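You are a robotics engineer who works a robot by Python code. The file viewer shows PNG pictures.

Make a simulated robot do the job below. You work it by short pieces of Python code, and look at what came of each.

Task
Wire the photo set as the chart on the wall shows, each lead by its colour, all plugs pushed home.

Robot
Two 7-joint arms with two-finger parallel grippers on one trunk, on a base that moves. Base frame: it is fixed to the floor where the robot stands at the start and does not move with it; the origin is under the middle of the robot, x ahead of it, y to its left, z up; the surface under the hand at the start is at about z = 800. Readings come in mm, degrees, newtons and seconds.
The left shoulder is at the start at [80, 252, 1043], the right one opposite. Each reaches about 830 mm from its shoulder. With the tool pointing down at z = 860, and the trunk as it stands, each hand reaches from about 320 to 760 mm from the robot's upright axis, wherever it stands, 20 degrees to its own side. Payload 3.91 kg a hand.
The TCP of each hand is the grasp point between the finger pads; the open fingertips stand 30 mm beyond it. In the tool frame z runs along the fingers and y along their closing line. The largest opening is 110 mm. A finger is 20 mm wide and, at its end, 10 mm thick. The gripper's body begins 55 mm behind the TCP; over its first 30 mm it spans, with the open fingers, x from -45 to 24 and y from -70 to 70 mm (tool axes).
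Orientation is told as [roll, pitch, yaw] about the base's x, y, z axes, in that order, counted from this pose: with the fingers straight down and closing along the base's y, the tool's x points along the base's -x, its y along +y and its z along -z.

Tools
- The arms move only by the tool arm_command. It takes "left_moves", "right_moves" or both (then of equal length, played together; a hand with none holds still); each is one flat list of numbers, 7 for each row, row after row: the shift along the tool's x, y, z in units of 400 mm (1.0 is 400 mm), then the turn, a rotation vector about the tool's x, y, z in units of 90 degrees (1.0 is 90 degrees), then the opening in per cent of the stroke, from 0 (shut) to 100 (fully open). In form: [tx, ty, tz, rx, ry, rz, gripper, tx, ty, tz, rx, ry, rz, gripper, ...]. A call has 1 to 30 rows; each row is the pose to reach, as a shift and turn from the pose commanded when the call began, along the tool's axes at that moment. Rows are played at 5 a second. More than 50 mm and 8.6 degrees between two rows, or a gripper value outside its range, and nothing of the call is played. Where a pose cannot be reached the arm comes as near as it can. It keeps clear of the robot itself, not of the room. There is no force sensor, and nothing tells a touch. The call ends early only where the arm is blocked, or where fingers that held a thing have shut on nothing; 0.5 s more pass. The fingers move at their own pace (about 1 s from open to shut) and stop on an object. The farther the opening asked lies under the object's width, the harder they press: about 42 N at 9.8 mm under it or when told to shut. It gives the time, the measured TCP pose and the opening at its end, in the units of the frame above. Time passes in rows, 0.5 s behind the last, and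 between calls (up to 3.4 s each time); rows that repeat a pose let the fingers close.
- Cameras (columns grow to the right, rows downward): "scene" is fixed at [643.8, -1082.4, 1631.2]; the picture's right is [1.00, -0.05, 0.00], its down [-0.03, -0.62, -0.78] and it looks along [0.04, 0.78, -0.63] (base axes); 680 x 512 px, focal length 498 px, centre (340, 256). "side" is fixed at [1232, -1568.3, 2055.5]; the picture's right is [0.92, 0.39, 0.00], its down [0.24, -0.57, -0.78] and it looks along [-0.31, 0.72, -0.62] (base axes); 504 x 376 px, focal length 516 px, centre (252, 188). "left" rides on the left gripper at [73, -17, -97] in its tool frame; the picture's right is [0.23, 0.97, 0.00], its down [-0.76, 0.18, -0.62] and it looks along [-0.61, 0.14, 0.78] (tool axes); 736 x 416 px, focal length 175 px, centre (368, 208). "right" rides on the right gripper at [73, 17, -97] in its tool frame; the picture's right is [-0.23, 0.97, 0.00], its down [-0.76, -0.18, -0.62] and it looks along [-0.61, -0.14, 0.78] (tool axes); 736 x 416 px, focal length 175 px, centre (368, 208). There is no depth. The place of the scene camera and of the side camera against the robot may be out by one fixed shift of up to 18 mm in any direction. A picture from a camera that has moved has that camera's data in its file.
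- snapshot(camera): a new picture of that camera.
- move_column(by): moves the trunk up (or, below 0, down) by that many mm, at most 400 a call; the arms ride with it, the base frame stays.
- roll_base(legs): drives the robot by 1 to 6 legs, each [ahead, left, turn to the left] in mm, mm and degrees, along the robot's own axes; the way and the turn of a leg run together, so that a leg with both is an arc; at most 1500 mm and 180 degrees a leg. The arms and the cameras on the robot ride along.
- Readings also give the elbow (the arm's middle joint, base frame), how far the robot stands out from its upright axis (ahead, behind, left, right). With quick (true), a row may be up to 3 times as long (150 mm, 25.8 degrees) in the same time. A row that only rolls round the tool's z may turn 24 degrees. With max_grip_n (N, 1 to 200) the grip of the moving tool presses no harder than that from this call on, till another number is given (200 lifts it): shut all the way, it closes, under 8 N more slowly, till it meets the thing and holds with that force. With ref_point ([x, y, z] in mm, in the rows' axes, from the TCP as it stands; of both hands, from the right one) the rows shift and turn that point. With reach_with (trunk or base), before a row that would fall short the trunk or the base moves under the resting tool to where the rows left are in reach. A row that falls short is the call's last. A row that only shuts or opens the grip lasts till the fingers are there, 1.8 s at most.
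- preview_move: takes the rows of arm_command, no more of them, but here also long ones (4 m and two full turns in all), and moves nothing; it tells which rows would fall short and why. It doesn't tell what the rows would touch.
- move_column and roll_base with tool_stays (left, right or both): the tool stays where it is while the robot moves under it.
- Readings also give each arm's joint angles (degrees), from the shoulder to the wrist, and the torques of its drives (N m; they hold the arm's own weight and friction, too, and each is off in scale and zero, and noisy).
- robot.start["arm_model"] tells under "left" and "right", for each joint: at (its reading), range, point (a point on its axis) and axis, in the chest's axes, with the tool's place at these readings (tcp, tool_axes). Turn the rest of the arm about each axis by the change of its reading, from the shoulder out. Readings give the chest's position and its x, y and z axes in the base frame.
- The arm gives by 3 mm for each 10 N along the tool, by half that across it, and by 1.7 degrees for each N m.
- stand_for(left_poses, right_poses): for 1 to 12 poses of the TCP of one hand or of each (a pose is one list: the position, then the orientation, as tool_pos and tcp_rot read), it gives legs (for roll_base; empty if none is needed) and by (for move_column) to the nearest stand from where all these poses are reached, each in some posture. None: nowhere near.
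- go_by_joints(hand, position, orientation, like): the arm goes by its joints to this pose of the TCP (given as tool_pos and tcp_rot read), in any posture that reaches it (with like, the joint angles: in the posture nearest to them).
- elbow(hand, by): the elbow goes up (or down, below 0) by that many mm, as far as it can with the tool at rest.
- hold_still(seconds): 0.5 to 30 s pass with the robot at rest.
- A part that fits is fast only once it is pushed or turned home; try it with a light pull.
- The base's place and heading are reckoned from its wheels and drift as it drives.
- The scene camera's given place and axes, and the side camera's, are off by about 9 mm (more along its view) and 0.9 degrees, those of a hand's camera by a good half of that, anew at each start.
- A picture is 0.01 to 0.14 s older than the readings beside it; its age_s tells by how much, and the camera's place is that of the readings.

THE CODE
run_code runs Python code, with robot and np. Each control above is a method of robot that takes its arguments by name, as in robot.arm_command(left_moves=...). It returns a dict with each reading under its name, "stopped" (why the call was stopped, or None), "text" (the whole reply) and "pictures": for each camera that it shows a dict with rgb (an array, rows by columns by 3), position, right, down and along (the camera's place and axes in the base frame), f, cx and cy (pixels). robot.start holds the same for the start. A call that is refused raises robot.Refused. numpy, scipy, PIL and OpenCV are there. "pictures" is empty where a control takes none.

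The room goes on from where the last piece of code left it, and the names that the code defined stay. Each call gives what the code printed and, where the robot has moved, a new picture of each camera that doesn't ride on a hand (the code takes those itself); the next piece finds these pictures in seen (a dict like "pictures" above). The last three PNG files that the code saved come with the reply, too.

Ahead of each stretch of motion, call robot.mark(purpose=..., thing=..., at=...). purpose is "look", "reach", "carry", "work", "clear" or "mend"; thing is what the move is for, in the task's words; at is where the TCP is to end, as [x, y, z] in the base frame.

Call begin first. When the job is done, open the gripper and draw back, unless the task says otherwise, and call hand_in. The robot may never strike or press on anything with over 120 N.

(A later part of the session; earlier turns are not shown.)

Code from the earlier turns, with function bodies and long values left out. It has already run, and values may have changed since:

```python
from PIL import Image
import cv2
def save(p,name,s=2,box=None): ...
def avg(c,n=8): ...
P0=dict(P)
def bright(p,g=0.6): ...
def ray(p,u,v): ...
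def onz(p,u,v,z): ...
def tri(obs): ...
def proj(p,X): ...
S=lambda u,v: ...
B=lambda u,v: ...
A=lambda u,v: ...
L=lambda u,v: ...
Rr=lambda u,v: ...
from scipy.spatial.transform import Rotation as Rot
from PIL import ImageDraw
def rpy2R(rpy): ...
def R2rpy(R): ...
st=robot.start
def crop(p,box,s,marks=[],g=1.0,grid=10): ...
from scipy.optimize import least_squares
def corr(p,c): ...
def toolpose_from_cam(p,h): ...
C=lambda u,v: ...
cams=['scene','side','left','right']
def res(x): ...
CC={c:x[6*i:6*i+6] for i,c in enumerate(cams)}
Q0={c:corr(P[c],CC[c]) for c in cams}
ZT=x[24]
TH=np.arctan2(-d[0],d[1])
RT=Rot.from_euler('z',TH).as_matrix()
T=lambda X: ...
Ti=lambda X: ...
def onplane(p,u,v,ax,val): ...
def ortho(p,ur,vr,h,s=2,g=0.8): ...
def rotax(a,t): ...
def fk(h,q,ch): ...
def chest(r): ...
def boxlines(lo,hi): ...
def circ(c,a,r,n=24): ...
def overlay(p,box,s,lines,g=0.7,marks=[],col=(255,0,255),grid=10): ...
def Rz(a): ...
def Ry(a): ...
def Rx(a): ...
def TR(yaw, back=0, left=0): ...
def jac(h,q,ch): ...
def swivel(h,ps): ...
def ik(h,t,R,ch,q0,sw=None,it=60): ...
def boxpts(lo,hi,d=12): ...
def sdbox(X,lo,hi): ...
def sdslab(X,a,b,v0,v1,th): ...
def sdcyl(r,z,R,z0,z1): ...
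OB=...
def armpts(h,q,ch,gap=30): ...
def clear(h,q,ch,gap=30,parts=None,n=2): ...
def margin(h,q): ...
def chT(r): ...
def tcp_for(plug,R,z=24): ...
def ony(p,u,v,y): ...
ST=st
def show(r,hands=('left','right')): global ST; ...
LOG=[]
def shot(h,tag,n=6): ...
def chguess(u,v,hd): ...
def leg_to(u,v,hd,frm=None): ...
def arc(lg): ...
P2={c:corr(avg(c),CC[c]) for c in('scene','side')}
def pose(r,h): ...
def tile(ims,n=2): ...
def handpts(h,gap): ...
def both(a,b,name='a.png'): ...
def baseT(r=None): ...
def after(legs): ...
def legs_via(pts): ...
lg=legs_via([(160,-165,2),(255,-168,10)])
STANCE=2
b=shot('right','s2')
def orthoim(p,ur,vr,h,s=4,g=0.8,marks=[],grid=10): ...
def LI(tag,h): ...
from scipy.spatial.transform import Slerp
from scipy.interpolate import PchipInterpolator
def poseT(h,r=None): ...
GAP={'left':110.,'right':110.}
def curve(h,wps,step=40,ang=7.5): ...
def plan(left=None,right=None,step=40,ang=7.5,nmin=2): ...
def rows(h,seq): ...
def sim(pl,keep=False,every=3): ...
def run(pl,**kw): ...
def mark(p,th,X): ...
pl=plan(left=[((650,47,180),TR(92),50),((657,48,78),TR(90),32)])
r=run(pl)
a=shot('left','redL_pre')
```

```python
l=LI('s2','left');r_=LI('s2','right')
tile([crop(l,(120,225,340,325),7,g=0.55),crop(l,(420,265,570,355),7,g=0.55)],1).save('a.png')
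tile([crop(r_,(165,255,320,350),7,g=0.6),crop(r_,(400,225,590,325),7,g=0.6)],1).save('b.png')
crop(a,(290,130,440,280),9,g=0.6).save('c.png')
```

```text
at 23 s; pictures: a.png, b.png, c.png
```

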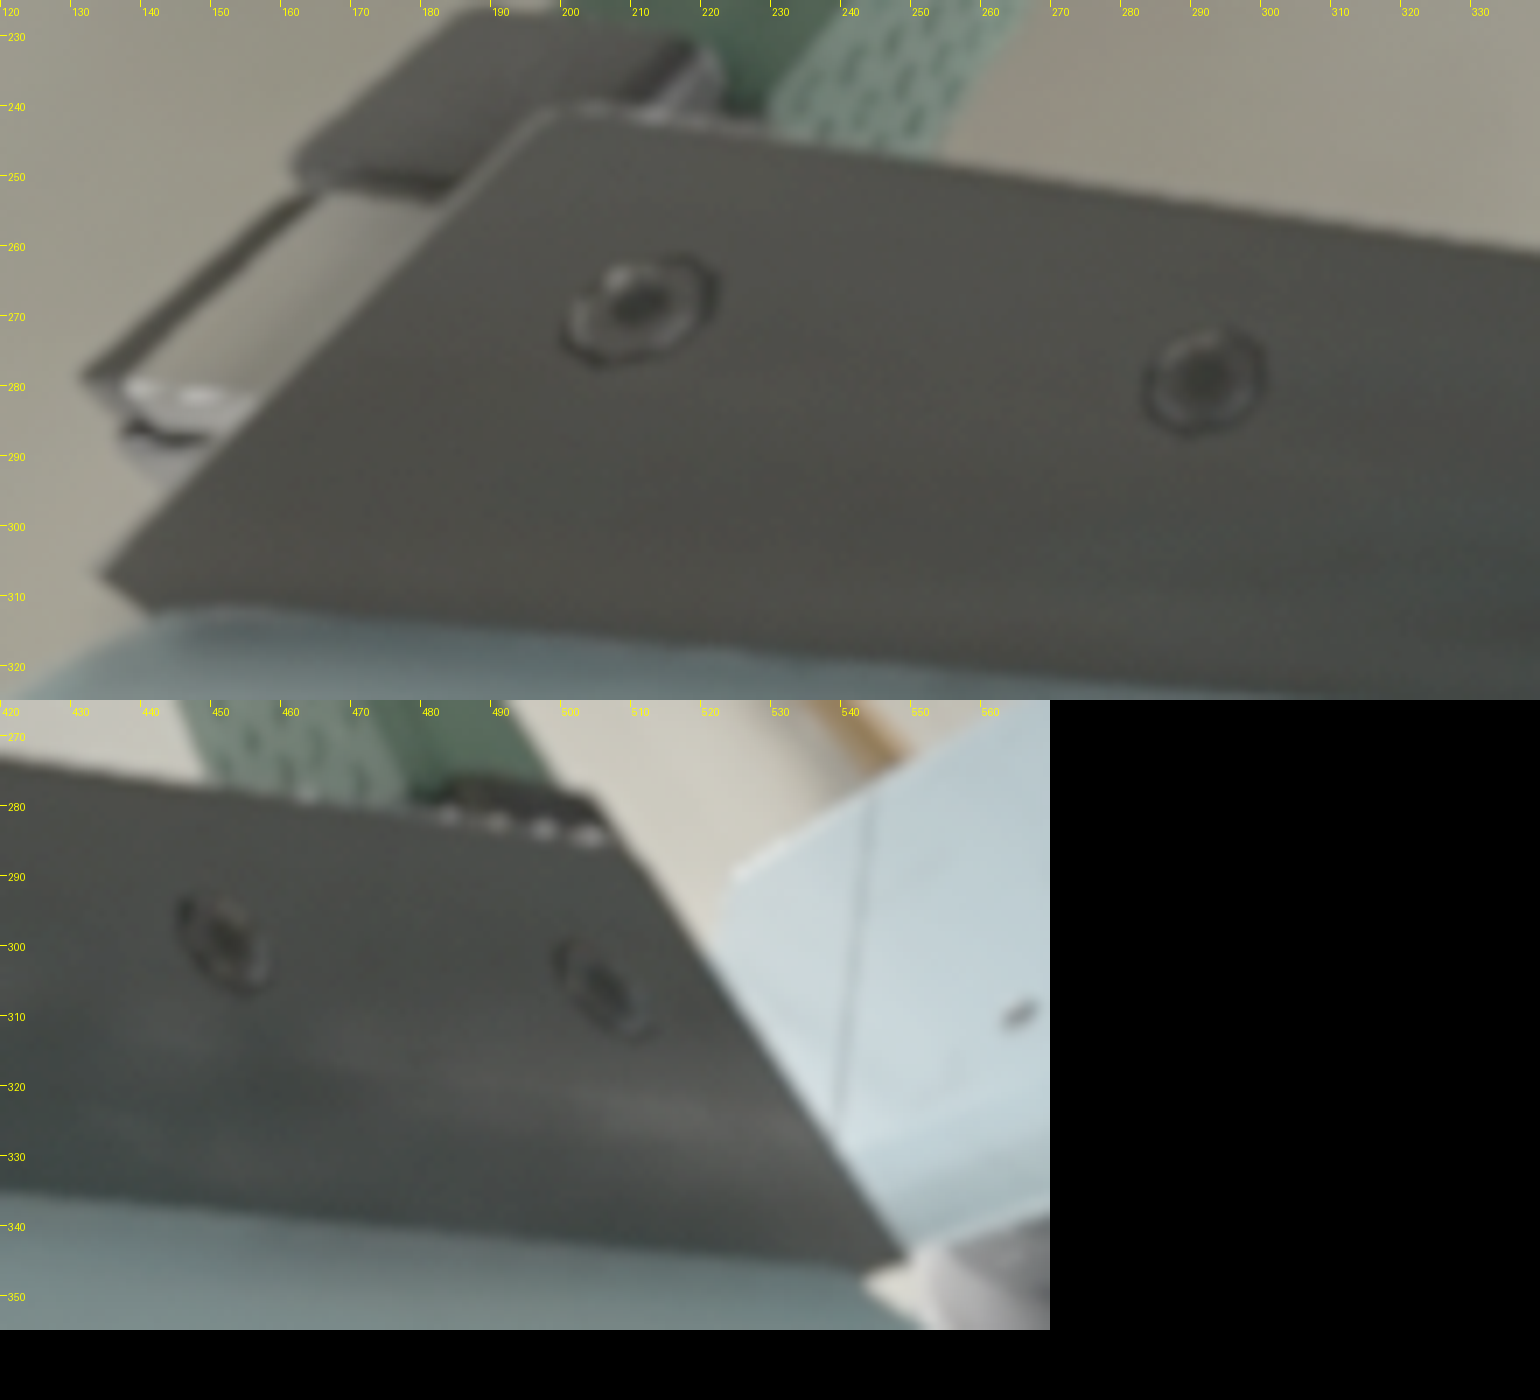

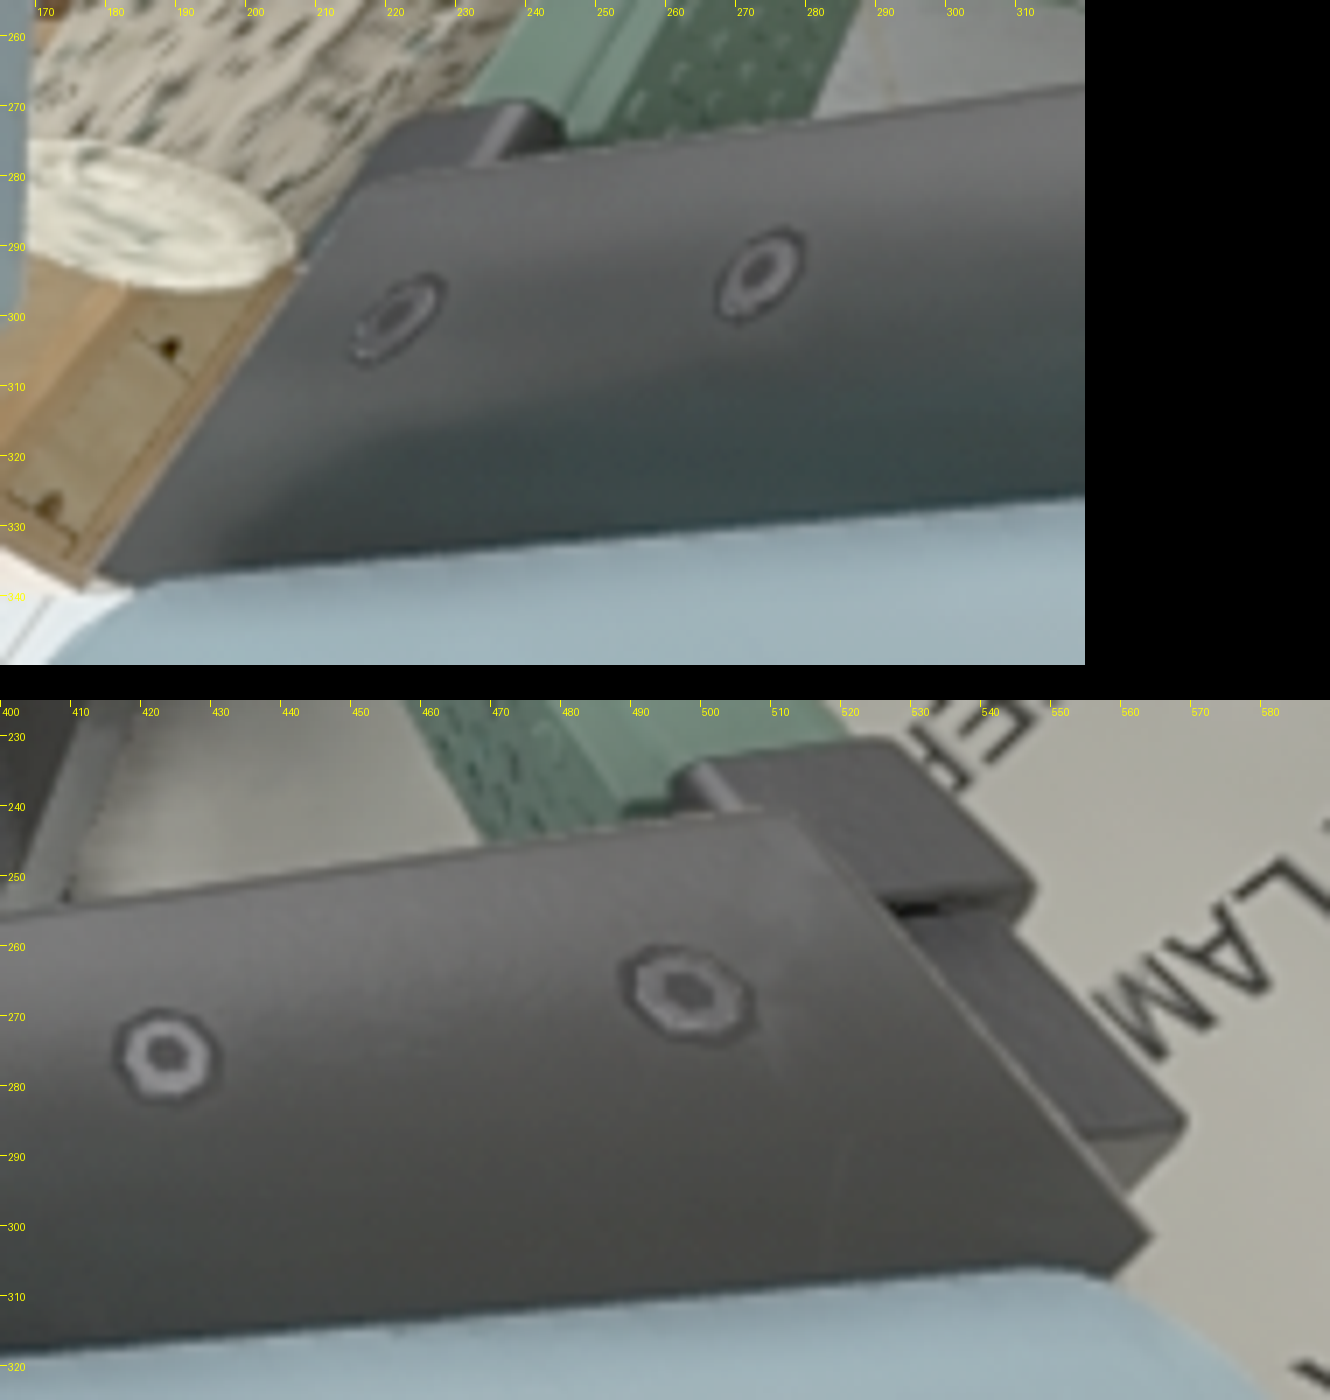

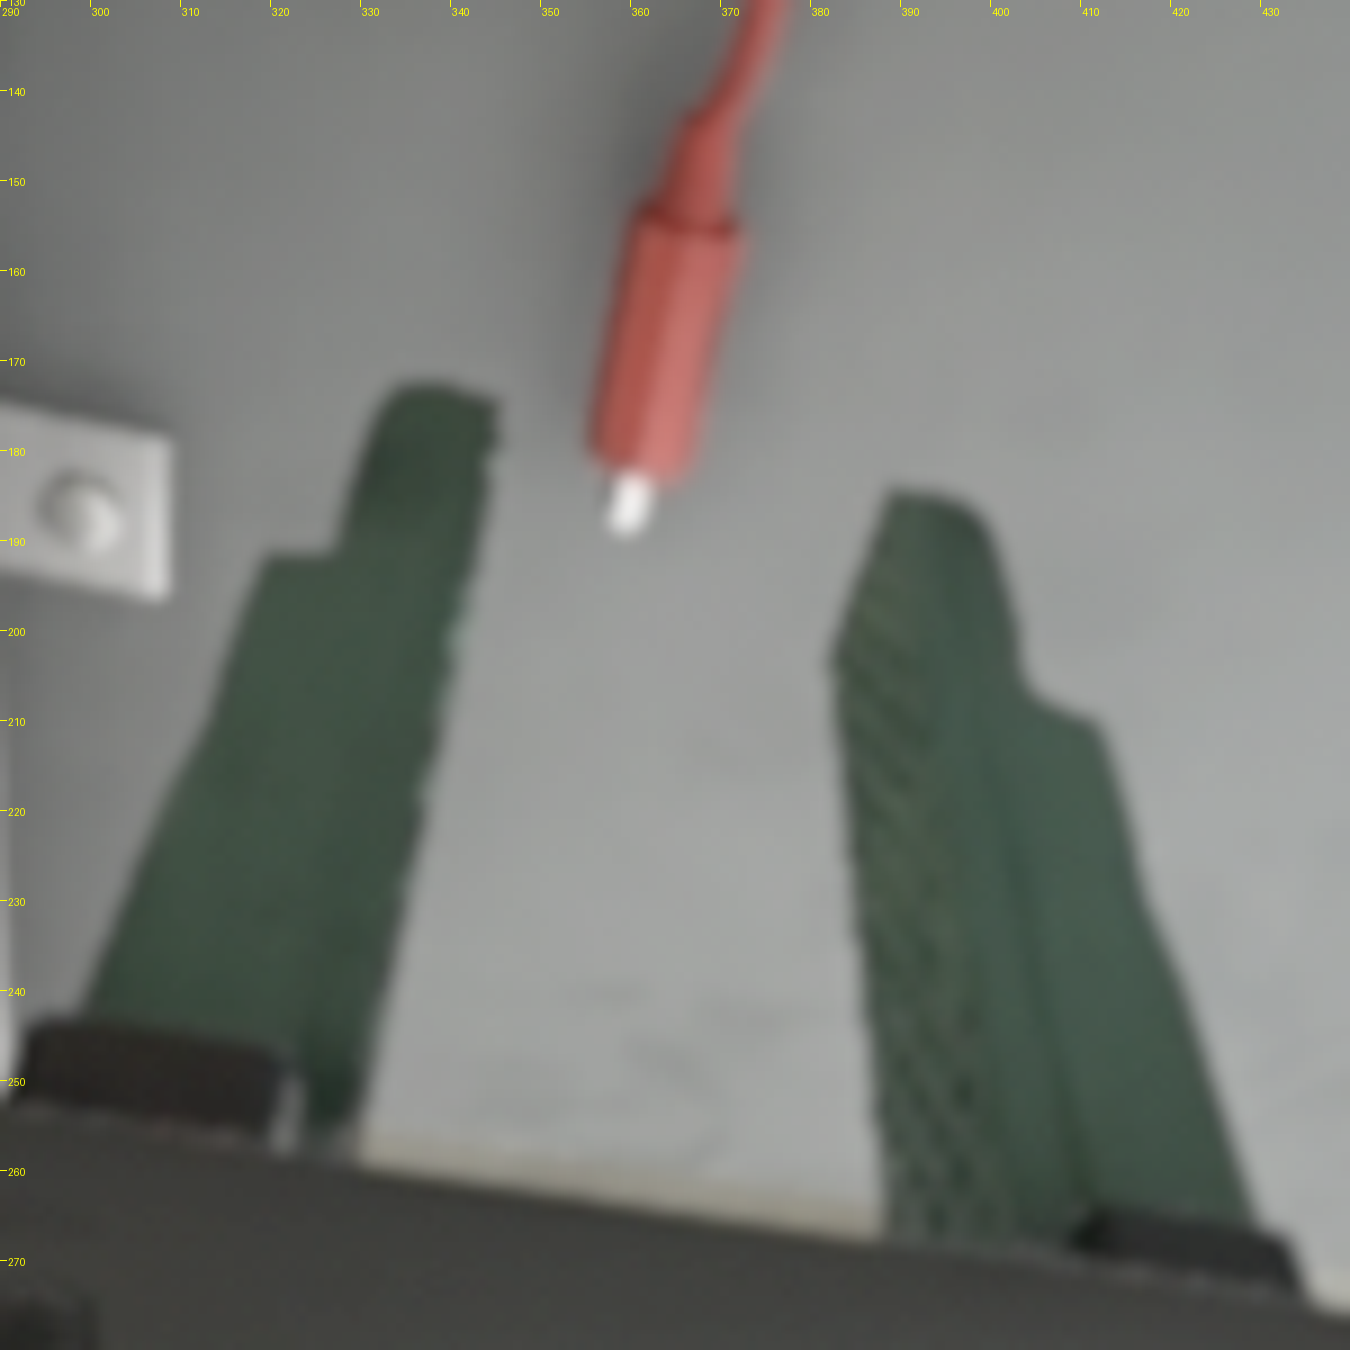

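```python
from scipy.sparse import lil_matrix
RT0=RT.copy();ZT0=ZT;OFF=np.array([0,0,ZT]);TH0=TH
T=lambda X:np.array(X,float)@RT-OFF
Ti=lambda X:(np.array(X,float)+OFF)@RT.T
DR={0:np.zeros(3),1:np.array([1.,-3,0]),2:np.array([2.,-6,0])}
def set_stance(s):
    global RT,OFF,TH,STANCE
    STANCE=s;d=DR[s];TH=TH0-np.radians(d[2]);RT=Rz(np.degrees(TH));c=np.array([700.,-100,0]);OFF=np.array([0,0,ZT0])-(c-Rz(d[2])@c+[d[0],d[1],0])
def camT(e,cc=None,d=None,nz=None):
    p=e['p'];cc=CC[e['h']] if cc is None else cc;d=DR[e['stance']] if d is None else d;nz=e.get('nz',np.zeros(6)) if nz is None else nz
    if 'M' not in e:
        M=np.stack([p['right'],p['down'],p['along']],1);U,_,Vt=np.linalg.svd(M);e['M']=RT0.T@U@Vt;e['o']=RT0.T@p['position']-[0,0,ZT0]
    c=np.array([700.,-100,0]);Rd=Rz(d[2]);w=np.radians(cc[3:]+nz[3:]);n=np.linalg.norm(w)+1e-12
    return Rd@(e['o']+e['M']@(cc[:3]+nz[:3])-c)+c+[d[0],d[1],0],Rd@e['M']@rotax(w/n,n)
def pj(e,X,cm=None):
    o,M=cm or camT(e);Y=(np.array(X,float)-o)@M;p=e['p'];return Y[...,:2]/Y[...,2:]*p['f']+[p['cx'],p['cy']]
def bp(e,uv,X0,n,cm=None):
    o,M=cm or camT(e);p=e['p'];uv=np.array(uv,float);d=np.concatenate([(uv-[p['cx'],p['cy']])/p['f'],np.ones(uv.shape[:-1]+(1,))],-1)@M.T
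    return o+d*(((np.array(X0)-o)@n)/(d@n))[...,None]
def asP(e):
    o,M=camT(e);q=dict(e['p']);q['position']=Ti(o);q['right'],q['down'],q['along']=(RT@M).T;return q
def E(tag,h): return [e for e in LOG if e['tag']==tag and e['h']==h][-1]
LI=lambda tag,h:asP(E(tag,h))
for c in('scene','side'): LOG.append(dict(h=c,p={**P0[c],'rgb':P2[c]['rgb']},st=st,stance=0,tag='fix'))
FE={}
eU,eV,eH=np.eye(3)
for k,v in{'KEY':139,'A':38,'B':-26,'DS':-91,'FILL':-191,'CS':-308,'VID':-380,'LOOP':-492,'INP':-565}.items():
    FE[k]=dict(X=np.array([737,v,48.]),e=(eV,eH),hs=(19,17),pl='dev');FE[k+'_l']=dict(X=np.array([737,v,75.]),e=(eV,eH),hs=(20,12),pl='dev')
for k,v in{'n1':139,'n2':0,'n3':-52,'n4':-191,'n5':-310,'n6':-380,'n7':-528}.items(): FE[k]=dict(X=np.array([737,v,17.]),e=(eV,eH),hs=(25,11),pl='dev')
eb=np.array([152,0,258.]);eb/=np.linalg.norm(eb)
for i,v in enumerate([-200,-270,-340,-410,-480,-540]):
    for j,s in enumerate([45,115,190,262]): FE['bd%d%d'%(i,j)]=dict(X=np.array([432,v,3])+eb*s,e=(eV,eb),hs=(32,30),pl='bd')
FE['br1']=dict(X=np.array([722,81,3.]),e=(eU,eV),hs=(15,19),pl='br');FE['br2']=dict(X=np.array([722,-436,3.]),e=(eU,eV),hs=(15,19),pl='br')
FE['bc1']=dict(X=np.array([624,-162,2.]),e=(eU,eV),hs=(18,18),pl='bc');FE['bc2']=dict(X=np.array([624,-582,2.]),e=(eU,eV),hs=(18,18),pl='bc')
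def corners(f): return np.array([f['X']+a*f['hs'][0]*f['e'][0]+b*f['hs'][1]*f['e'][1] for a,b in[(-1,-1),(1,-1),(1,1),(-1,1)]])
MT={h:(lambda U:U[0]@U[2])(np.linalg.svd(np.array([[-0.2277*sg,0.9737,0.0],[-0.7611,-0.178*sg,-0.6238],[-0.6074,-0.1421*sg,0.7815]]).T)) for h,sg in(('left',-1),('right',1))}
OT={'left':np.array([73,-17,-97.1]),'right':np.array([73,17,-97.1])}
for h in MT:
    Ms=[];os_=[]
    for e in LOG:
        if e['h']==h and e['tag']!='start':
            t,R=pose(e['st'],h);p=e['p'];Ms.append(np.degrees(Rot.from_matrix(MT[h].T@R.T@np.stack([p['right'],p['down'],p['along']],1)).as_rotvec()));os_.append(R.T@(p['position']-t))
    print(h,np.round(Ms,2).tolist(),np.round(os_,1).tolist())
def camTool(h,cc=None):
    cc=CC[h] if cc is None else cc;w=np.radians(cc[3:]);n=np.linalg.norm(w)+1e-12;return OT[h]+MT[h]@cc[:3],MT[h]@rotax(w/n,n)
def gmask(e):
    if 'mask' in e: return e['mask']
    m=np.zeros(e['p']['rgb'].shape[:2],np.uint8)
    if e['h'] in MT:
        g=e['st'][e['h']+'_finger_gap']/2;cm=camTool(e['h'])
        bs=[((-11,g,-55),(11,g+16,31)),((-11,-g-16,-55),(11,-g,31)),((-24,-72,-110),(24,72,-54))]
        if g<12.5: bs.append(((-40,-g,17),(70,g,32)))
        for lo,hi in bs: cv2.fillConvexPoly(m,cv2.convexHull(pj(e,boxpts(lo,hi,200),cm).astype(np.int32)),1)
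        m[350:]=1
    e['mask']=m;return m
def visible(e,f):
    o,M=camT(e);Cn=corners(f);n=np.cross(*f['e'])
    if ((Cn-o)@M[:,2]).min()<20: return 0
    uv=pj(e,Cn);H,Wd=e['p']['rgb'].shape[:2]
    if uv.min()<2 or uv[:,0].max()>Wd-2 or uv[:,1].max()>H-2: return 0
    m=np.zeros((H,Wd),np.uint8);cv2.fillConvexPoly(m,uv.astype(np.int32),1)
    if (m&gmask(e)).any(): return 0
    if f['pl'] in('dev','bd') and (f['X']-o)@n<0: return 0
    if f['pl']!='bd':
        for c in Cn:
            if OB['board'](o+(c-o)*np.linspace(0,1,400)[:,None]).min()<1: return 0
    J=np.stack([(pj(e,f['X']+a)-pj(e,f['X'])) for a in f['e']],1);s=np.linalg.svd(J)[1]
    return s[1] if s[1]*min(f['hs'])>2.2 else 0
def gray(e):
    if 'g' not in e: e['g']=e['p']['rgb'].astype(np.float32)@np.float32([.4,.45,.15])
    return e['g']
def match(e,ref,f,uvref,sr=5,k=4):
    n=np.cross(*f['e']);sh=bp(ref,uvref,f['X'],n)-f['X']
    uv=pj(e,corners(f));lo=np.floor(uv.min(0))-1;hi=np.ceil(uv.max(0))+1
    def grid(lo,hi): return np.stack(np.meshgrid(np.arange(lo[0],hi[0],1/k),np.arange(lo[1],hi[1],1/k)),-1)
    G=grid(lo,hi);m=(pj(ref,bp(e,G,f['X'],n)+sh)-.5).astype(np.float32)
    tp=cv2.GaussianBlur(cv2.remap(gray(ref),m[...,0],m[...,1],cv2.INTER_LINEAR),(0,0),k*0.6)
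    mk=np.zeros(tp.shape,np.uint8);cv2.fillConvexPoly(mk,((uv-lo)*k).astype(np.int32),1)
    G2=(grid(lo-sr,hi+sr)-.5).astype(np.float32);im=cv2.GaussianBlur(cv2.remap(gray(e),G2[...,0],G2[...,1],cv2.INTER_CUBIC,borderMode=cv2.BORDER_REPLICATE),(0,0),k*0.3)
    c=np.nan_to_num(cv2.matchTemplate(im,tp,cv2.TM_CCOEFF_NORMED,mask=mk));j,i=np.unravel_index(c.argmax(),c.shape)
    if not(0<i<c.shape[1]-1 and 0<j<c.shape[0]-1): return None,0
    sub=lambda a,b,d:0.5*(a-d)/(a-2*b+d)
    return pj(e,f['X'])+np.array([i+sub(*c[j,i-1:i+2]),j+sub(*c[j-1:j+2,i])])/k-sr,c[j,i]
OBS={}
def rematch(sr=5):
    for k,f in FE.items():
        vs=[(visible(e,f),i) for i,e in enumerate(LOG) if e['tag'] not in f.get('skip',()) and i<f.get('until',1e9)];vs=sorted([a for a in vs if a[0]>0])[::-1]
        OBS[k]={}
        if len(vs)<2: continue
        ri=vs[0][1];uvr=pj(LOG[ri],f['X']);OBS[k][ri]=uvr
        for _,i in vs[1:]:
            uv,c=match(LOG[i],LOG[ri],f,uvr,sr)
            if c>0.88: OBS[k][i]=uv
        if len(OBS[k])<2: OBS[k]={}
rematch()
for i,e in enumerate(LOG): print(i,e['tag'],e['h'],[(k,np.round(o[i]-pj(e,FE[k]['X']),1).tolist()) for k,o in OBS.items() if i in o][:9],sum(i in o for o in OBS.values()))
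```

```text
left [[0.07, -0.12, 0.16], [0.22, -0.09, 0.08], [0.1, 0.01, 0.19], [0.12, 0.14, -0.05], [0.1, -0.08, 0.08]] [[74.4, -17.3, -97.0], [73.2, -15.7, -96.4], [73.7, -17.4, -97.3], [73.1, -16.9, -97.9], [73.2, -16.3, -96.9]]
right [[0.12, -0.05, 0.06], [0.1, 0.09, -0.06], [0.05, 0.06, 0.13], [-0.01, 0.14, 0.05]] [[73.5, 16.9, -97.2], [72.6, 16.6, -98.2], [73.4, 16.5, -95.4], [74.8, 15.7, -97.2]]
0 start left [('KEY', [0.0, 0.0]), ('KEY_l', [0.0, 0.0]), ('A', [-1.1, 0.9]), ('B', [-0.5, -0.5]), ('n2', [-0.6, 1.2]), ('bd00', [-2.3, 0.0]), ('bd01', [-2.0, -1.3]), ('bd10', [-1.0, -2.0]), ('bd11', [-3.3, -1.5])] 12
1 start right [('bd01', [0.0, 0.0]), ('bd10', [0.0, 0.0]), ('bd11', [0.0, 0.0]), ('bd20', [0.0, 0.0]), ('bd30', [0.0, 0.0]), ('bd31', [0.0, 0.0]), ('bd40', [0.0, 0.0])] 7
2 up left [('KEY', [0.3, -0.2]), ('KEY_l', [4.4, -0.2]), ('A', [-0.5, 0.5]), ('A_l', [-0.1, 0.6]), ('B', [0.0, -0.4]), ('B_l', [0.1, -0.6]), ('DS', [-0.2, -0.3]), ('DS_l', [-0.3, -0.3]), ('FILL', [-0.9, 1.3])] 29
3 up right [('KEY', [-0.9, -0.2]), ('bd00', [0.8, 0.5]), ('bd01', [0.8, -0.9]), ('bd02', [0.0, 0.0]), ('bd03', [0.0, 0.0]), ('bd10', [0.0, -0.7]), ('bd11', [0.0, -0.5]), ('bd20', [-0.2, -0.6]), ('bd21', [1.0, 0.0])] 17
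4 ready left [('A', [-2.0, 0.2]), ('A_l', [-1.9, 0.4]), ('B', [0.0, 0.0]), ('B_l', [0.0, 0.0]), ('DS', [0.0, 0.0]), ('DS_l', [0.0, 0.0]), ('n2', [-2.1, 1.0]), ('n3', [0.0, 0.0])] 8
5 ready right [('bd00', [0.0, 0.0]), ('bd10', [-1.3, 0.4]), ('bd11', [-1.3, 0.7]), ('bd12', [0.0, 0.0]), ('bd20', [-1.2, 0.4]), ('bd21', [0.0, 0.0]), ('bd22', [0.0, 0.0]), ('bd23', [0.0, 0.0]), ('bd33', [-0.8, 0.6])] 9
6 s1 left [('A', [-0.6, -0.5]), ('A_l', [-0.8, -0.3]), ('B', [0.9, -0.5]), ('B_l', [0.9, -0.5]), ('n2', [-0.9, 0.1]), ('n3', [0.6, -0.4]), ('br1', [0.7, -0.4])] 7
7 s1 right [('FILL', [0.0, 0.0]), ('FILL_l', [0.0, 0.0]), ('CS', [0.0, 0.0]), ('VID', [0.0, 0.0]), ('bd00', [-0.7, 0.5]), ('bd01', [-1.5, 0.8]), ('bd02', [-1.6, 3.4]), ('bd10', [-1.2, 0.2]), ('bd11', [-1.4, 0.5])] 23
8 s2 left [('A', [0.1, -0.3]), ('A_l', [-0.2, -0.2]), ('B', [1.0, 0.4]), ('B_l', [1.0, 0.4]), ('br1', [0.0, 0.0])] 5
9 s2 right [('bc1', [0.0, 0.0]), ('bc2', [-1.1, 1.0])] 2
10 redL_pre left [('A', [0.0, 0.0]), ('A_l', [0.0, 0.0]), ('n2', [0.0, 0.0])] 3
11 fix scene [('CS', [-0.7, -3.2]), ('VID', [-0.8, -3.6]), ('bd00', [0.3, -0.6]), ('bd01', [-0.3, -0.1]), ('bd02', [0.1, -0.2]), ('bd03', [-0.3, -0.2]), ('bd10', [-0.4, 0.2]), ('bd11', [-0.3, 0.0]), ('bd12', [-0.5, -0.6])] 24
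12 fix side [('bc1', [0.4, -0.0]), ('bc2', [-0.1, 0.0])] 2
at 23 s; pictures: none, as the robot has not moved
```

```python
print(E('redL_pre','left')['p']['position'],[robot.snapshot(camera='left')['pictures']['left']['position'] for i in range(4)])
GF={'left':dict(s=[(211.6,268.9),(292.1,279.3),(452.0,299.6),(506.3,306.1)],c=[(199.0,238.9),(133.1,306.7),(508.9,284.3),(550.7,344.7)],f=[((1,-55),(294.0,162.5)),((-1,-55),(294.4,184.0)),((1,55),(433.5,193.3)),((-1,55),(423.8,210.5)),((1,-16.2),(345.6,174.2)),((1,16.2),(388.9,184.1)),((-1,16.2),(382.0,203.3))]),
'right':dict(s=[(221.6,300.6),(273.6,294.3),(423.9,275.9),(498.3,266.9)],c=[(216.1,280.7),(177.6,336.7),(512.1,240.1),(565.1,301.6)],f=[((1,55),(434.7,164)),((-1,55),(435.2,186.5)),((1,-55),(298.0,192.5)),((-1,-55),(307.3,210.5))])}
GP=np.array([23,-62,49,27,23,57,-55,-71,30,10.])
GP0=GP.copy();GS=np.array([1.5,5,5,5,1.5,5,0.7,5,0.5,0.3])
DEV=np.array([737,0.]);MAN={}
def ba(verbose=True):
    global GP,DEV
    ks=[k for k in FE if OBS.get(k)];ss=[s for s in DR if s];n=len(LOG);mk=list(MAN)
    x0=np.r_[np.concatenate([CC[c] for c in cams]),GP,DEV,np.concatenate([DR[s] for s in ss]),np.concatenate([e.get('nz',np.zeros(6)) for e in LOG]),np.concatenate([FE[k]['X'] for k in ks]+[MAN[k]['X'] for k in mk])]
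    iD=36;iN=iD+3*len(ss);iF=iN+6*n;allobs=[OBS[k] for k in ks]+[MAN[k]['obs'] for k in mk]
    per=[([j for j,o in enumerate(allobs) if i in o],np.array([o[i] for o in allobs if i in o])) for i in range(n)]
    def res(x,sp=None):
        r=[];dep=[]
        def add(v,d):
            v=np.atleast_1d(v).ravel();r.append(v)
            if sp is not None: dep.extend([d]*len(v))
        cc={c:x[6*i:6*i+6] for i,c in enumerate(cams)};g=x[24:34];dr={0:np.zeros(3),**{s:x[iD+3*i:iD+3*i+3] for i,s in enumerate(ss)}};X=x[iF:].reshape(-1,3)
        for i,c in enumerate(cams):
            ic=list(range(6*i,6*i+6));add(np.r_[cc[c][:3]/(15 if i<2 else 5),cc[c][3:]/(0.8 if i<2 else .5)],ic)
            if c in GF:
                cm=camTool(c,cc[c]);e=E('start',c);G=GF[c];d=ic+list(range(24,34))
                add((pj(e,[[g[0],y,g[1]] for y in(-g[2],-g[3],g[3],g[2])],cm)-G['s'])/0.3,d)
                add((pj(e,[[g[4],y,z] for y in(-g[5],g[5]) for z in g[6:8]],cm)-G['c'])/0.8,d)
                add((pj(e,[[a*g[9],y,g[8]] for (a,y),_ in G['f']],cm)-[b for _,b in G['f']])/0.5,d)
        add((g-GP0)/GS,list(range(24,34)))
        for i,s in enumerate(ss): add(dr[s]/[15,15,1],list(range(iD+3*i,iD+3*i+3)))
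        for i,e in enumerate(LOG):
            nz=x[iN+6*i:iN+6*i+6];inz=list(range(iN+6*i,iN+6*i+6));add(nz/np.array(NZ),inz)
            js,uv=per[i]
            if js:
                rr=(pj(e,X[js],camT(e,cc[e['h']],dr[e['stance']],nz))-uv)/0.3
                if sp is None: add(rr,None)
                else:
                    ci=cams.index(e['h']);d=inz+list(range(6*ci,6*ci+6))+([iD+3*ss.index(e['stance'])+a for a in range(3)] if e['stance'] else [])
                    for j,a in zip(js,rr): add(a,d+[iF+3*j+b for b in range(3)])
        for j,k in enumerate(ks):
            d=[iF+3*j+b for b in range(3)];add((X[j]-FE[k]['X'])/20,d)
            if FE[k]['pl']=='dev': add((X[j,0]-x[34]-x[35]*(X[j,1]+100)/1000)/0.4,d+[34,35])
        if sp is not None: return dep
        return np.concatenate(r)
    dep=res(x0,1);Sp=lil_matrix((len(dep),len(x0)),dtype=int)
    for i,d in enumerate(dep): Sp[i,d]=1
    from scipy.optimize._numdiff import approx_derivative,group_columns
    gr=group_columns(Sp.tocsc())
    s=least_squares(res,x0,jac=lambda x:approx_derivative(res,x,method='2-point',abs_step=1e-4,sparsity=(Sp,gr)).toarray(),loss='cauchy',f_scale=2.5,max_nfev=25,x_scale='jac');x=s.x
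    for i,c in enumerate(cams): CC[c]=x[6*i:6*i+6]
    GP=x[24:34];DEV=x[34:36]
    for i,q in enumerate(ss): DR[q]=x[iD+3*i:iD+3*i+3]
    for i,e in enumerate(LOG): e['nz']=x[iN+6*i:iN+6*i+6]
    X=x[iF:].reshape(-1,3)
    for j,k in enumerate(ks): FE[k]['X']=X[j]
    for j,k in enumerate(mk): MAN[k]['X']=X[len(ks)+j]
    set_stance(STANCE)
    if verbose:
        print('cost',round(s.cost),len(s.fun),{c:CC[c].round(2).tolist() for c in MT},'GP',GP,'DEV',DEV,{q:DR[q].round(2).tolist() for q in ss})
        print('nz rms',np.sqrt(np.mean([e['nz']**2 for e in LOG],0)).round(2).tolist(),{k:MAN[k]['X'] for k in mk})
NZ=[.5,.5,.5,.1,.1,.1]
import time;t0=time.time();ba();rematch(3);ba();print(time.time()-t0)
for k in FE:
    if OBS[k] and FE[k]['pl']!='bd': print(k,FE[k]['X'],{i:np.round(uv-pj(LOG[i],FE[k]['X']),1).tolist() for i,uv in OBS[k].items()})
tile([orthoim(LI(t,h),(640,750),(-70,110),6,5,grid=10) for t,h in[('start','left'),('up','right'),('ready','left'),('s1','left'),('s2','left'),('redL_pre','left')]]).save('a.png')
```

```text
[649.  174.9 977.7] [array([649. , 174.9, 977.7]), array([649. , 174.9, 977.7]), array([649. , 174.9, 977.7]), array([649. , 174.9, 977.7])]
cost 96 596 {'left': [1.83, -5.09, 5.8, 0.23, 0.17, -0.62], 'right': [3.12, -5.25, 3.1, 0.05, -0.27, 0.08]} GP [ 22.8 -62.9  46.4  25.4  22.6  55.3 -54.1 -73.1  29.6   9.8] DEV [736.9   2.7] {1: [1.61, -2.47, 0.03], 2: [2.75, -5.59, 0.03]}
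nz rms [0.36, 0.16, 0.52, 0.04, 0.05, 0.05] {}
cost 45 586 {'left': [1.59, -4.64, 6.36, 0.34, 0.39, -0.7], 'right': [2.52, -4.69, 3.6, 0.27, -0.03, -0.02]} GP [ 23.  -63.1  45.6  25.   22.8  54.3 -54.5 -73.2  29.6   9.6] DEV [736.5  -0.6] {1: [2.2, -1.16, 0.02], 2: [3.19, -4.1, 0.01]}
nz rms [0.19, 0.15, 0.33, 0.03, 0.02, 0.02] {}
3.7006516456604004
KEY [736.3 141.4  46.6] {0: [-0.0, 0.1], 3: [-0.0, -0.1], 2: [0.0, -0.0]}
A [736.2  38.6  50.8] {10: [-0.1, 0.1], 4: [0.1, -0.1], 0: [-0.2, -0.1], 6: [0.1, -0.1], 2: [-0.0, -0.1], 8: [0.1, -0.1]}
A_l [736.6  39.2  76.9] {10: [0.0, -0.0], 4: [-0.0, 0.1], 6: [-0.1, 0.0], 2: [0.1, 0.0], 8: [-0.1, -0.1]}
B [736.4 -24.2  46.5] {4: [-0.1, -0.1], 6: [0.1, 0.0], 0: [-0.1, -0.1], 2: [0.0, 0.0], 8: [-0.0, 0.1]}
B_l [736.5 -24.2  73.5] {4: [-0.1, -0.0], 6: [0.0, -0.0], 8: [-0.1, 0.0], 2: [0.1, -0.2]}
DS [736.5 -89.4  47.2] {4: [-0.0, -0.0], 2: [0.0, -0.0]}
DS_l [736.5 -89.4  74.3] {4: [0.0, 0.0], 2: [-0.2, 0.1]}
FILL [ 736.6 -188.2   54.5] {7: [0.1, 0.0], 2: [0.1, -0.0]}
CS [ 736.6 -303.2   56.1] {7: [-0.0, 0.0], 11: [-0.0, -0.0]}
VID [ 736.7 -373.9   56.3] {7: [-0.1, -0.0], 11: [0.1, -0.1]}
n2 [736.4   1.9  21.5] {10: [0.1, -0.1], 4: [0.0, 0.2], 0: [0.0, -0.0], 6: [-0.1, 0.0], 2: [0.1, 0.4]}
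n3 [736.5 -50.4  16. ] {4: [0.0, -0.1], 6: [-0.1, 0.1]}
br1 [722.9  84.4  -4.3] {8: [-0.0, 0.0], 6: [0.0, -0.0]}
bc1 [ 626.1 -159.5    2.7] {9: [0.0, -0.0], 12: [-0.0, -0.0]}
bc2 [ 624.8 -581.4    2.5] {11: [-0.0, 0.0], 9: [0.0, 0.0], 12: [-0.0, -0.0]}
at 23 s; pictures: a.png
```

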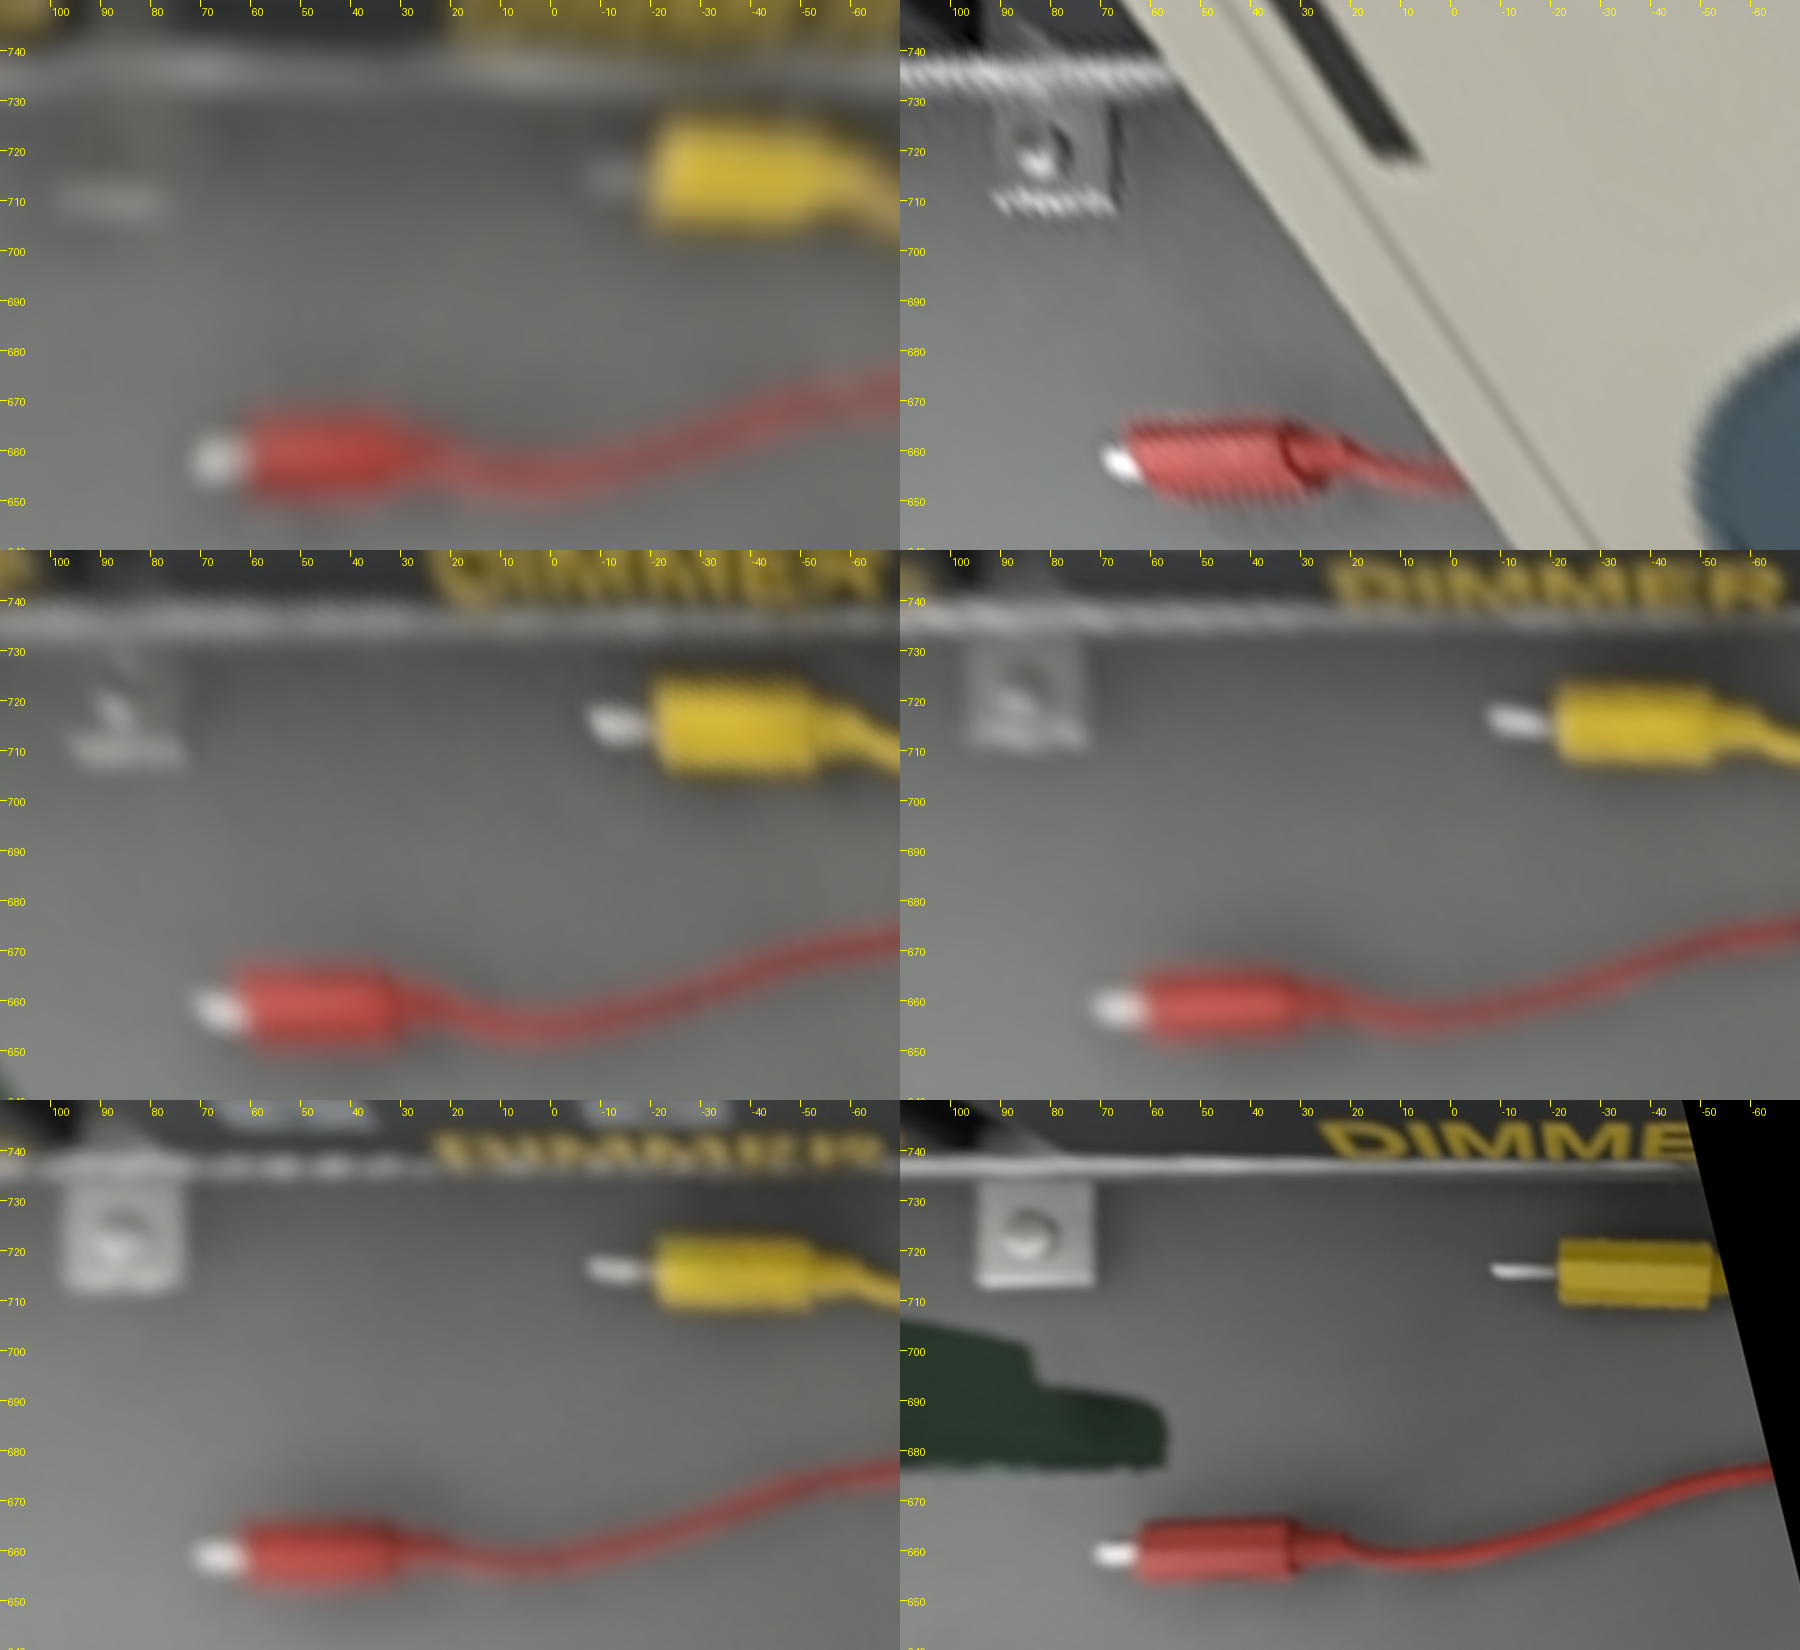

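```python
for h in MT: MT[h]=MT[h]@Rot.from_rotvec(np.radians([0.09,0.0,0.04])).as_matrix()
ba(False)
def measT(h,r=None):
    t,R=pose(r or ST,h);return T(t),RT.T@R
def meas2(h):
    p=robot.snapshot(camera=h)['pictures'][h];R=np.stack([p['right'],p['down'],p['along']],1)@MT[h].T;U,_,Vt=np.linalg.svd(R);R=U@Vt
    return T(p['position']-R@OT[h]),RT.T@R
CMD={}
def sync(h):
    (t1,R1),(t2,R2)=measT(h),meas2(h);CMD[h]=(Ti((t1+t2)/2),RT@Rot.from_matrix([R1,R2]).mean().as_matrix())
def poseT(h,r=None): return T(CMD[h][0]),RT.T@CMD[h][1]
sync('left');sync('right');print(poseT('left')[0],measT('left')[0],meas2('left')[0])
def run(pl,**kw):
    n=len(next(iter(pl.values())));assert n<=30,n
    r=robot.arm_command(**{h+'_moves':rows(h,s) for h,s in pl.items()},**kw)
    show(r,list(pl))
    for h,s in pl.items():
        GAP[h]=s[-1][2];CMD[h]=(Ti(s[-1][0]),RT@s[-1][1])
        print('   err',*[np.r_[t-s[-1][0],np.degrees(Rot.from_matrix(R@s[-1][1].T).as_rotvec())] for t,R in(measT(h),meas2(h))],'tq',r[h+'_joint torques'])
        if r['stopped']: sync(h)
    ex=[l for l in r['text'].split('\n') if l.split(':')[0] not in st]
    if ex: print(ex)
    return r
def grip(pl,h,g):
    for k,s in pl.items(): s.append((s[-1][0],s[-1][1],g if k in h else s[-1][2]))
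    return pl
g=(660,45,29.5)
pl=plan(left=[(g,TR(91.5),30)],step=22);grip(pl,['left'],0)
mark('reach','red lead',g);r=run(pl)
a=shot('left','redL_grip');crop(a,(290,120,440,270),9,g=0.6).save('a.png')
```

```text
[658.5  43.2  79.1] [658.8  43.2  79.2] [658.3  43.1  79. ]
t 24.6 stopped None base [287.5, -87.9, 27.1] trunk [-415.0, 99.0] chest [ 295.8 -165.1  360.4] pitch 25.1
  left [661.6  45.9  29. ] [ 0.1  0.1 91.8] gap 11.5 q [ 125.   29. -126.  110.  -93.   58.  -19.] sw 27 [(16, 'rail', 'dev'), (47, 'cam', 'dev')]
   err [ 1.6  0.9 -0.5 -0.1  0.1  0.3] [ 2.1  2.2 -1.4 -0.   0.   0.2] tq [14.38, -0.94, 7.66, -0.95, -0.12, 0.13, 0.03]
["left joints allow a turn about the tool's z of: [150.0, -190.0]"]
at 25 s; pictures: scene, side, a.png
```

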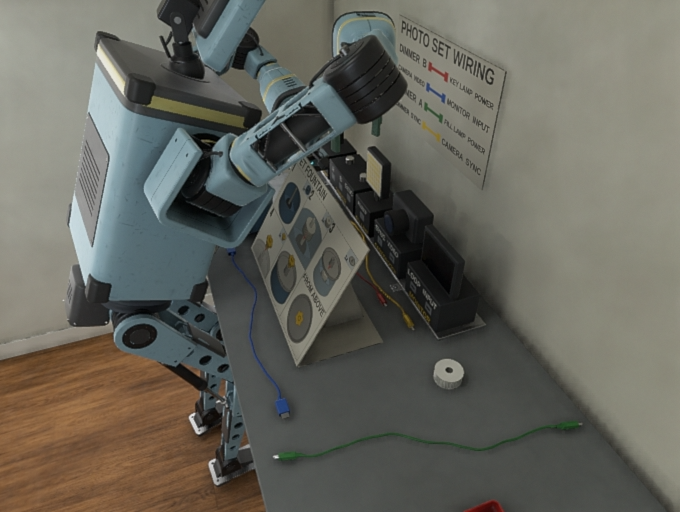

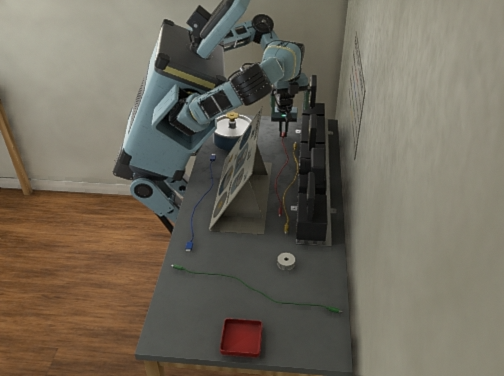

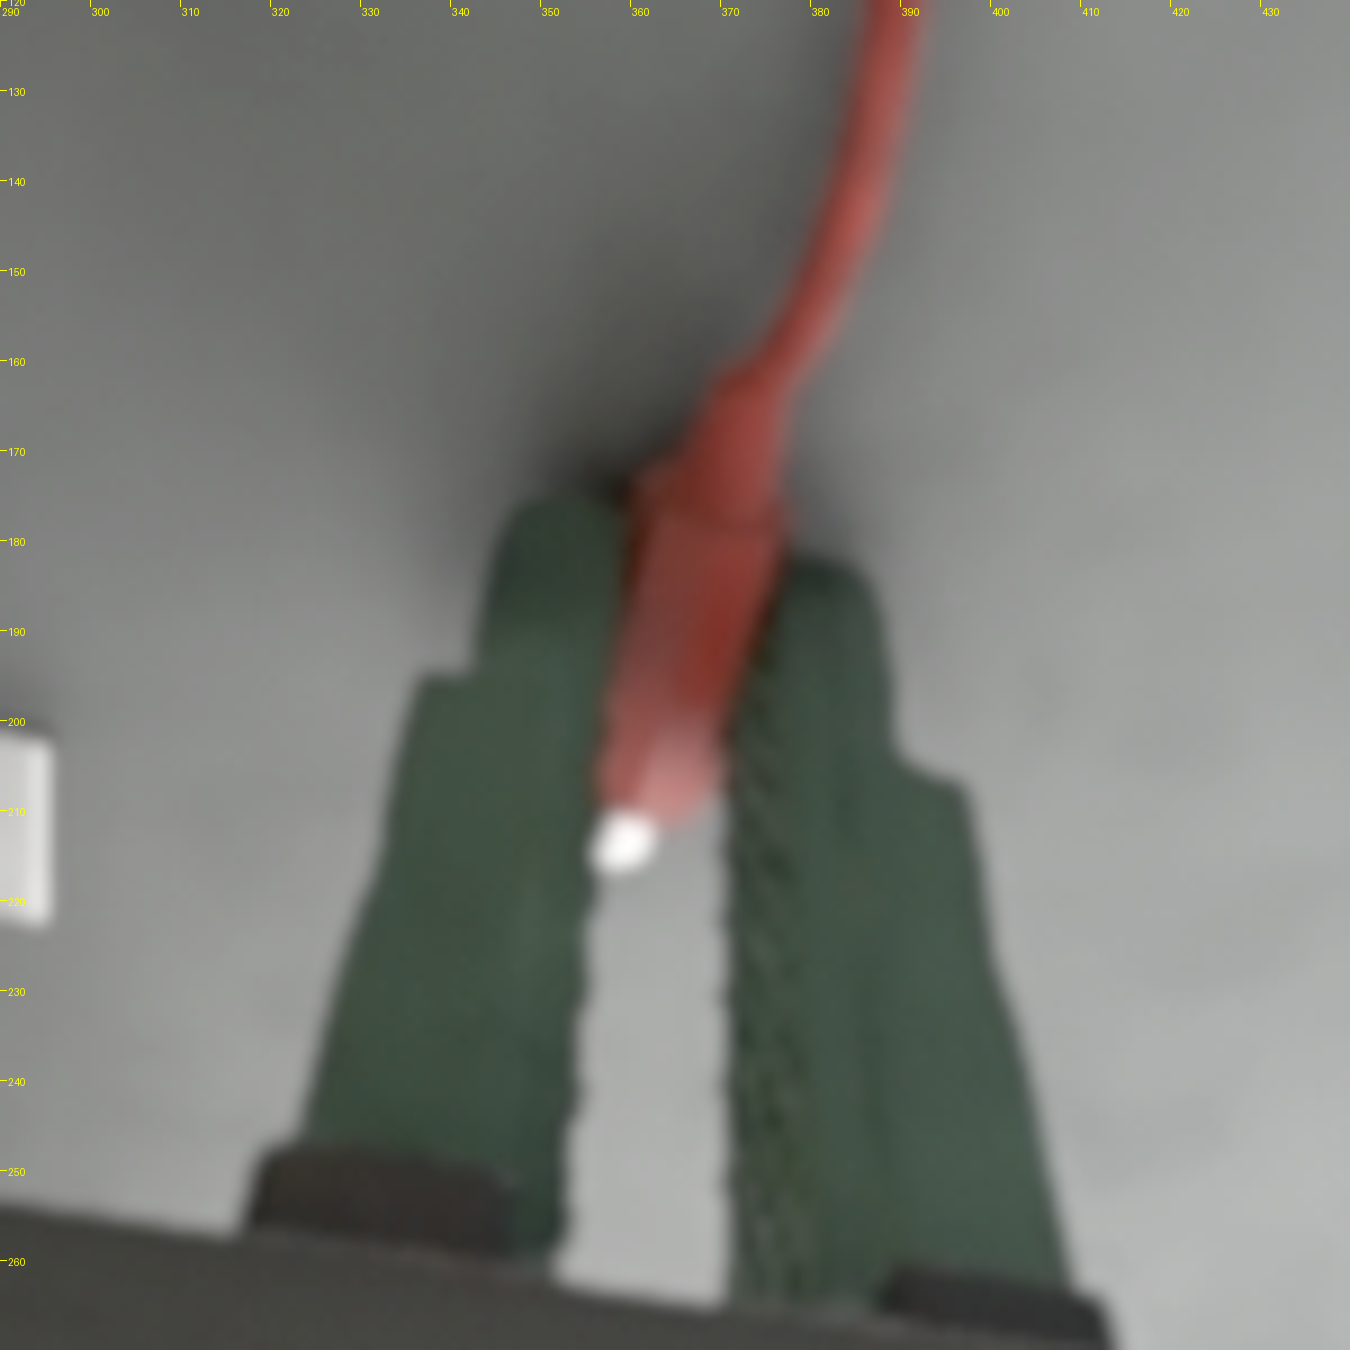

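```python
def nudge(h,k=0.5):
    t=(measT(h)[0]+meas2(h)[0])/2;t0,R=poseT(h);Rm=Rot.from_matrix([R,measT(h)[1],meas2(h)[1]]).mean([1-k,k/2,k/2]).as_matrix();CMD[h]=(Ti(t0+k*(t-t0)),RT@Rm)
nudge('left',0.6)
pl=plan(left=[((657,110,70),TR(88),0),((665,200,190),TR(65),0),((715,220,345),TR(20),0)],step=30);sim(pl,True)
```

```text
left 2 [657.  107.4  67.7] [ 132.   40. -128.  114.  -89.   60.  -32.] m 18 sw 27 [(37, 'rail', 'dev'), (51, 'rail', 'lampK')]
left 5 [659.9 170.3 133.3] [ 144.   48. -133.  114.  -79.   64.  -58.] m 14 sw 27 [(45, 'rail', 'lampK'), (60, 'fing', 'dev')]
left 8 [667.4 203.8 206.9] [ 156.   50. -136.  110.  -69.   71.  -84.] m 10 sw 27 [(54, 'rail', 'lampK'), (77, 'fing', 'lampK')]
left 11 [688.4 216.2 281. ] [ 162.   47. -135.  101.  -61.   79. -113.] m 7 sw 27 [(69, 'fing', 'lampK'), (115, 'fore', 'lwall')]
left 14 [715. 220. 345.] [ 163.   42. -131.   89.  -56.   87. -136.] m 6 sw 27 [(101, 'fing', 'lampK'), (136, 'fore', 'lwall')]
every row is in reach
at 25 s; pictures: scene, side
```

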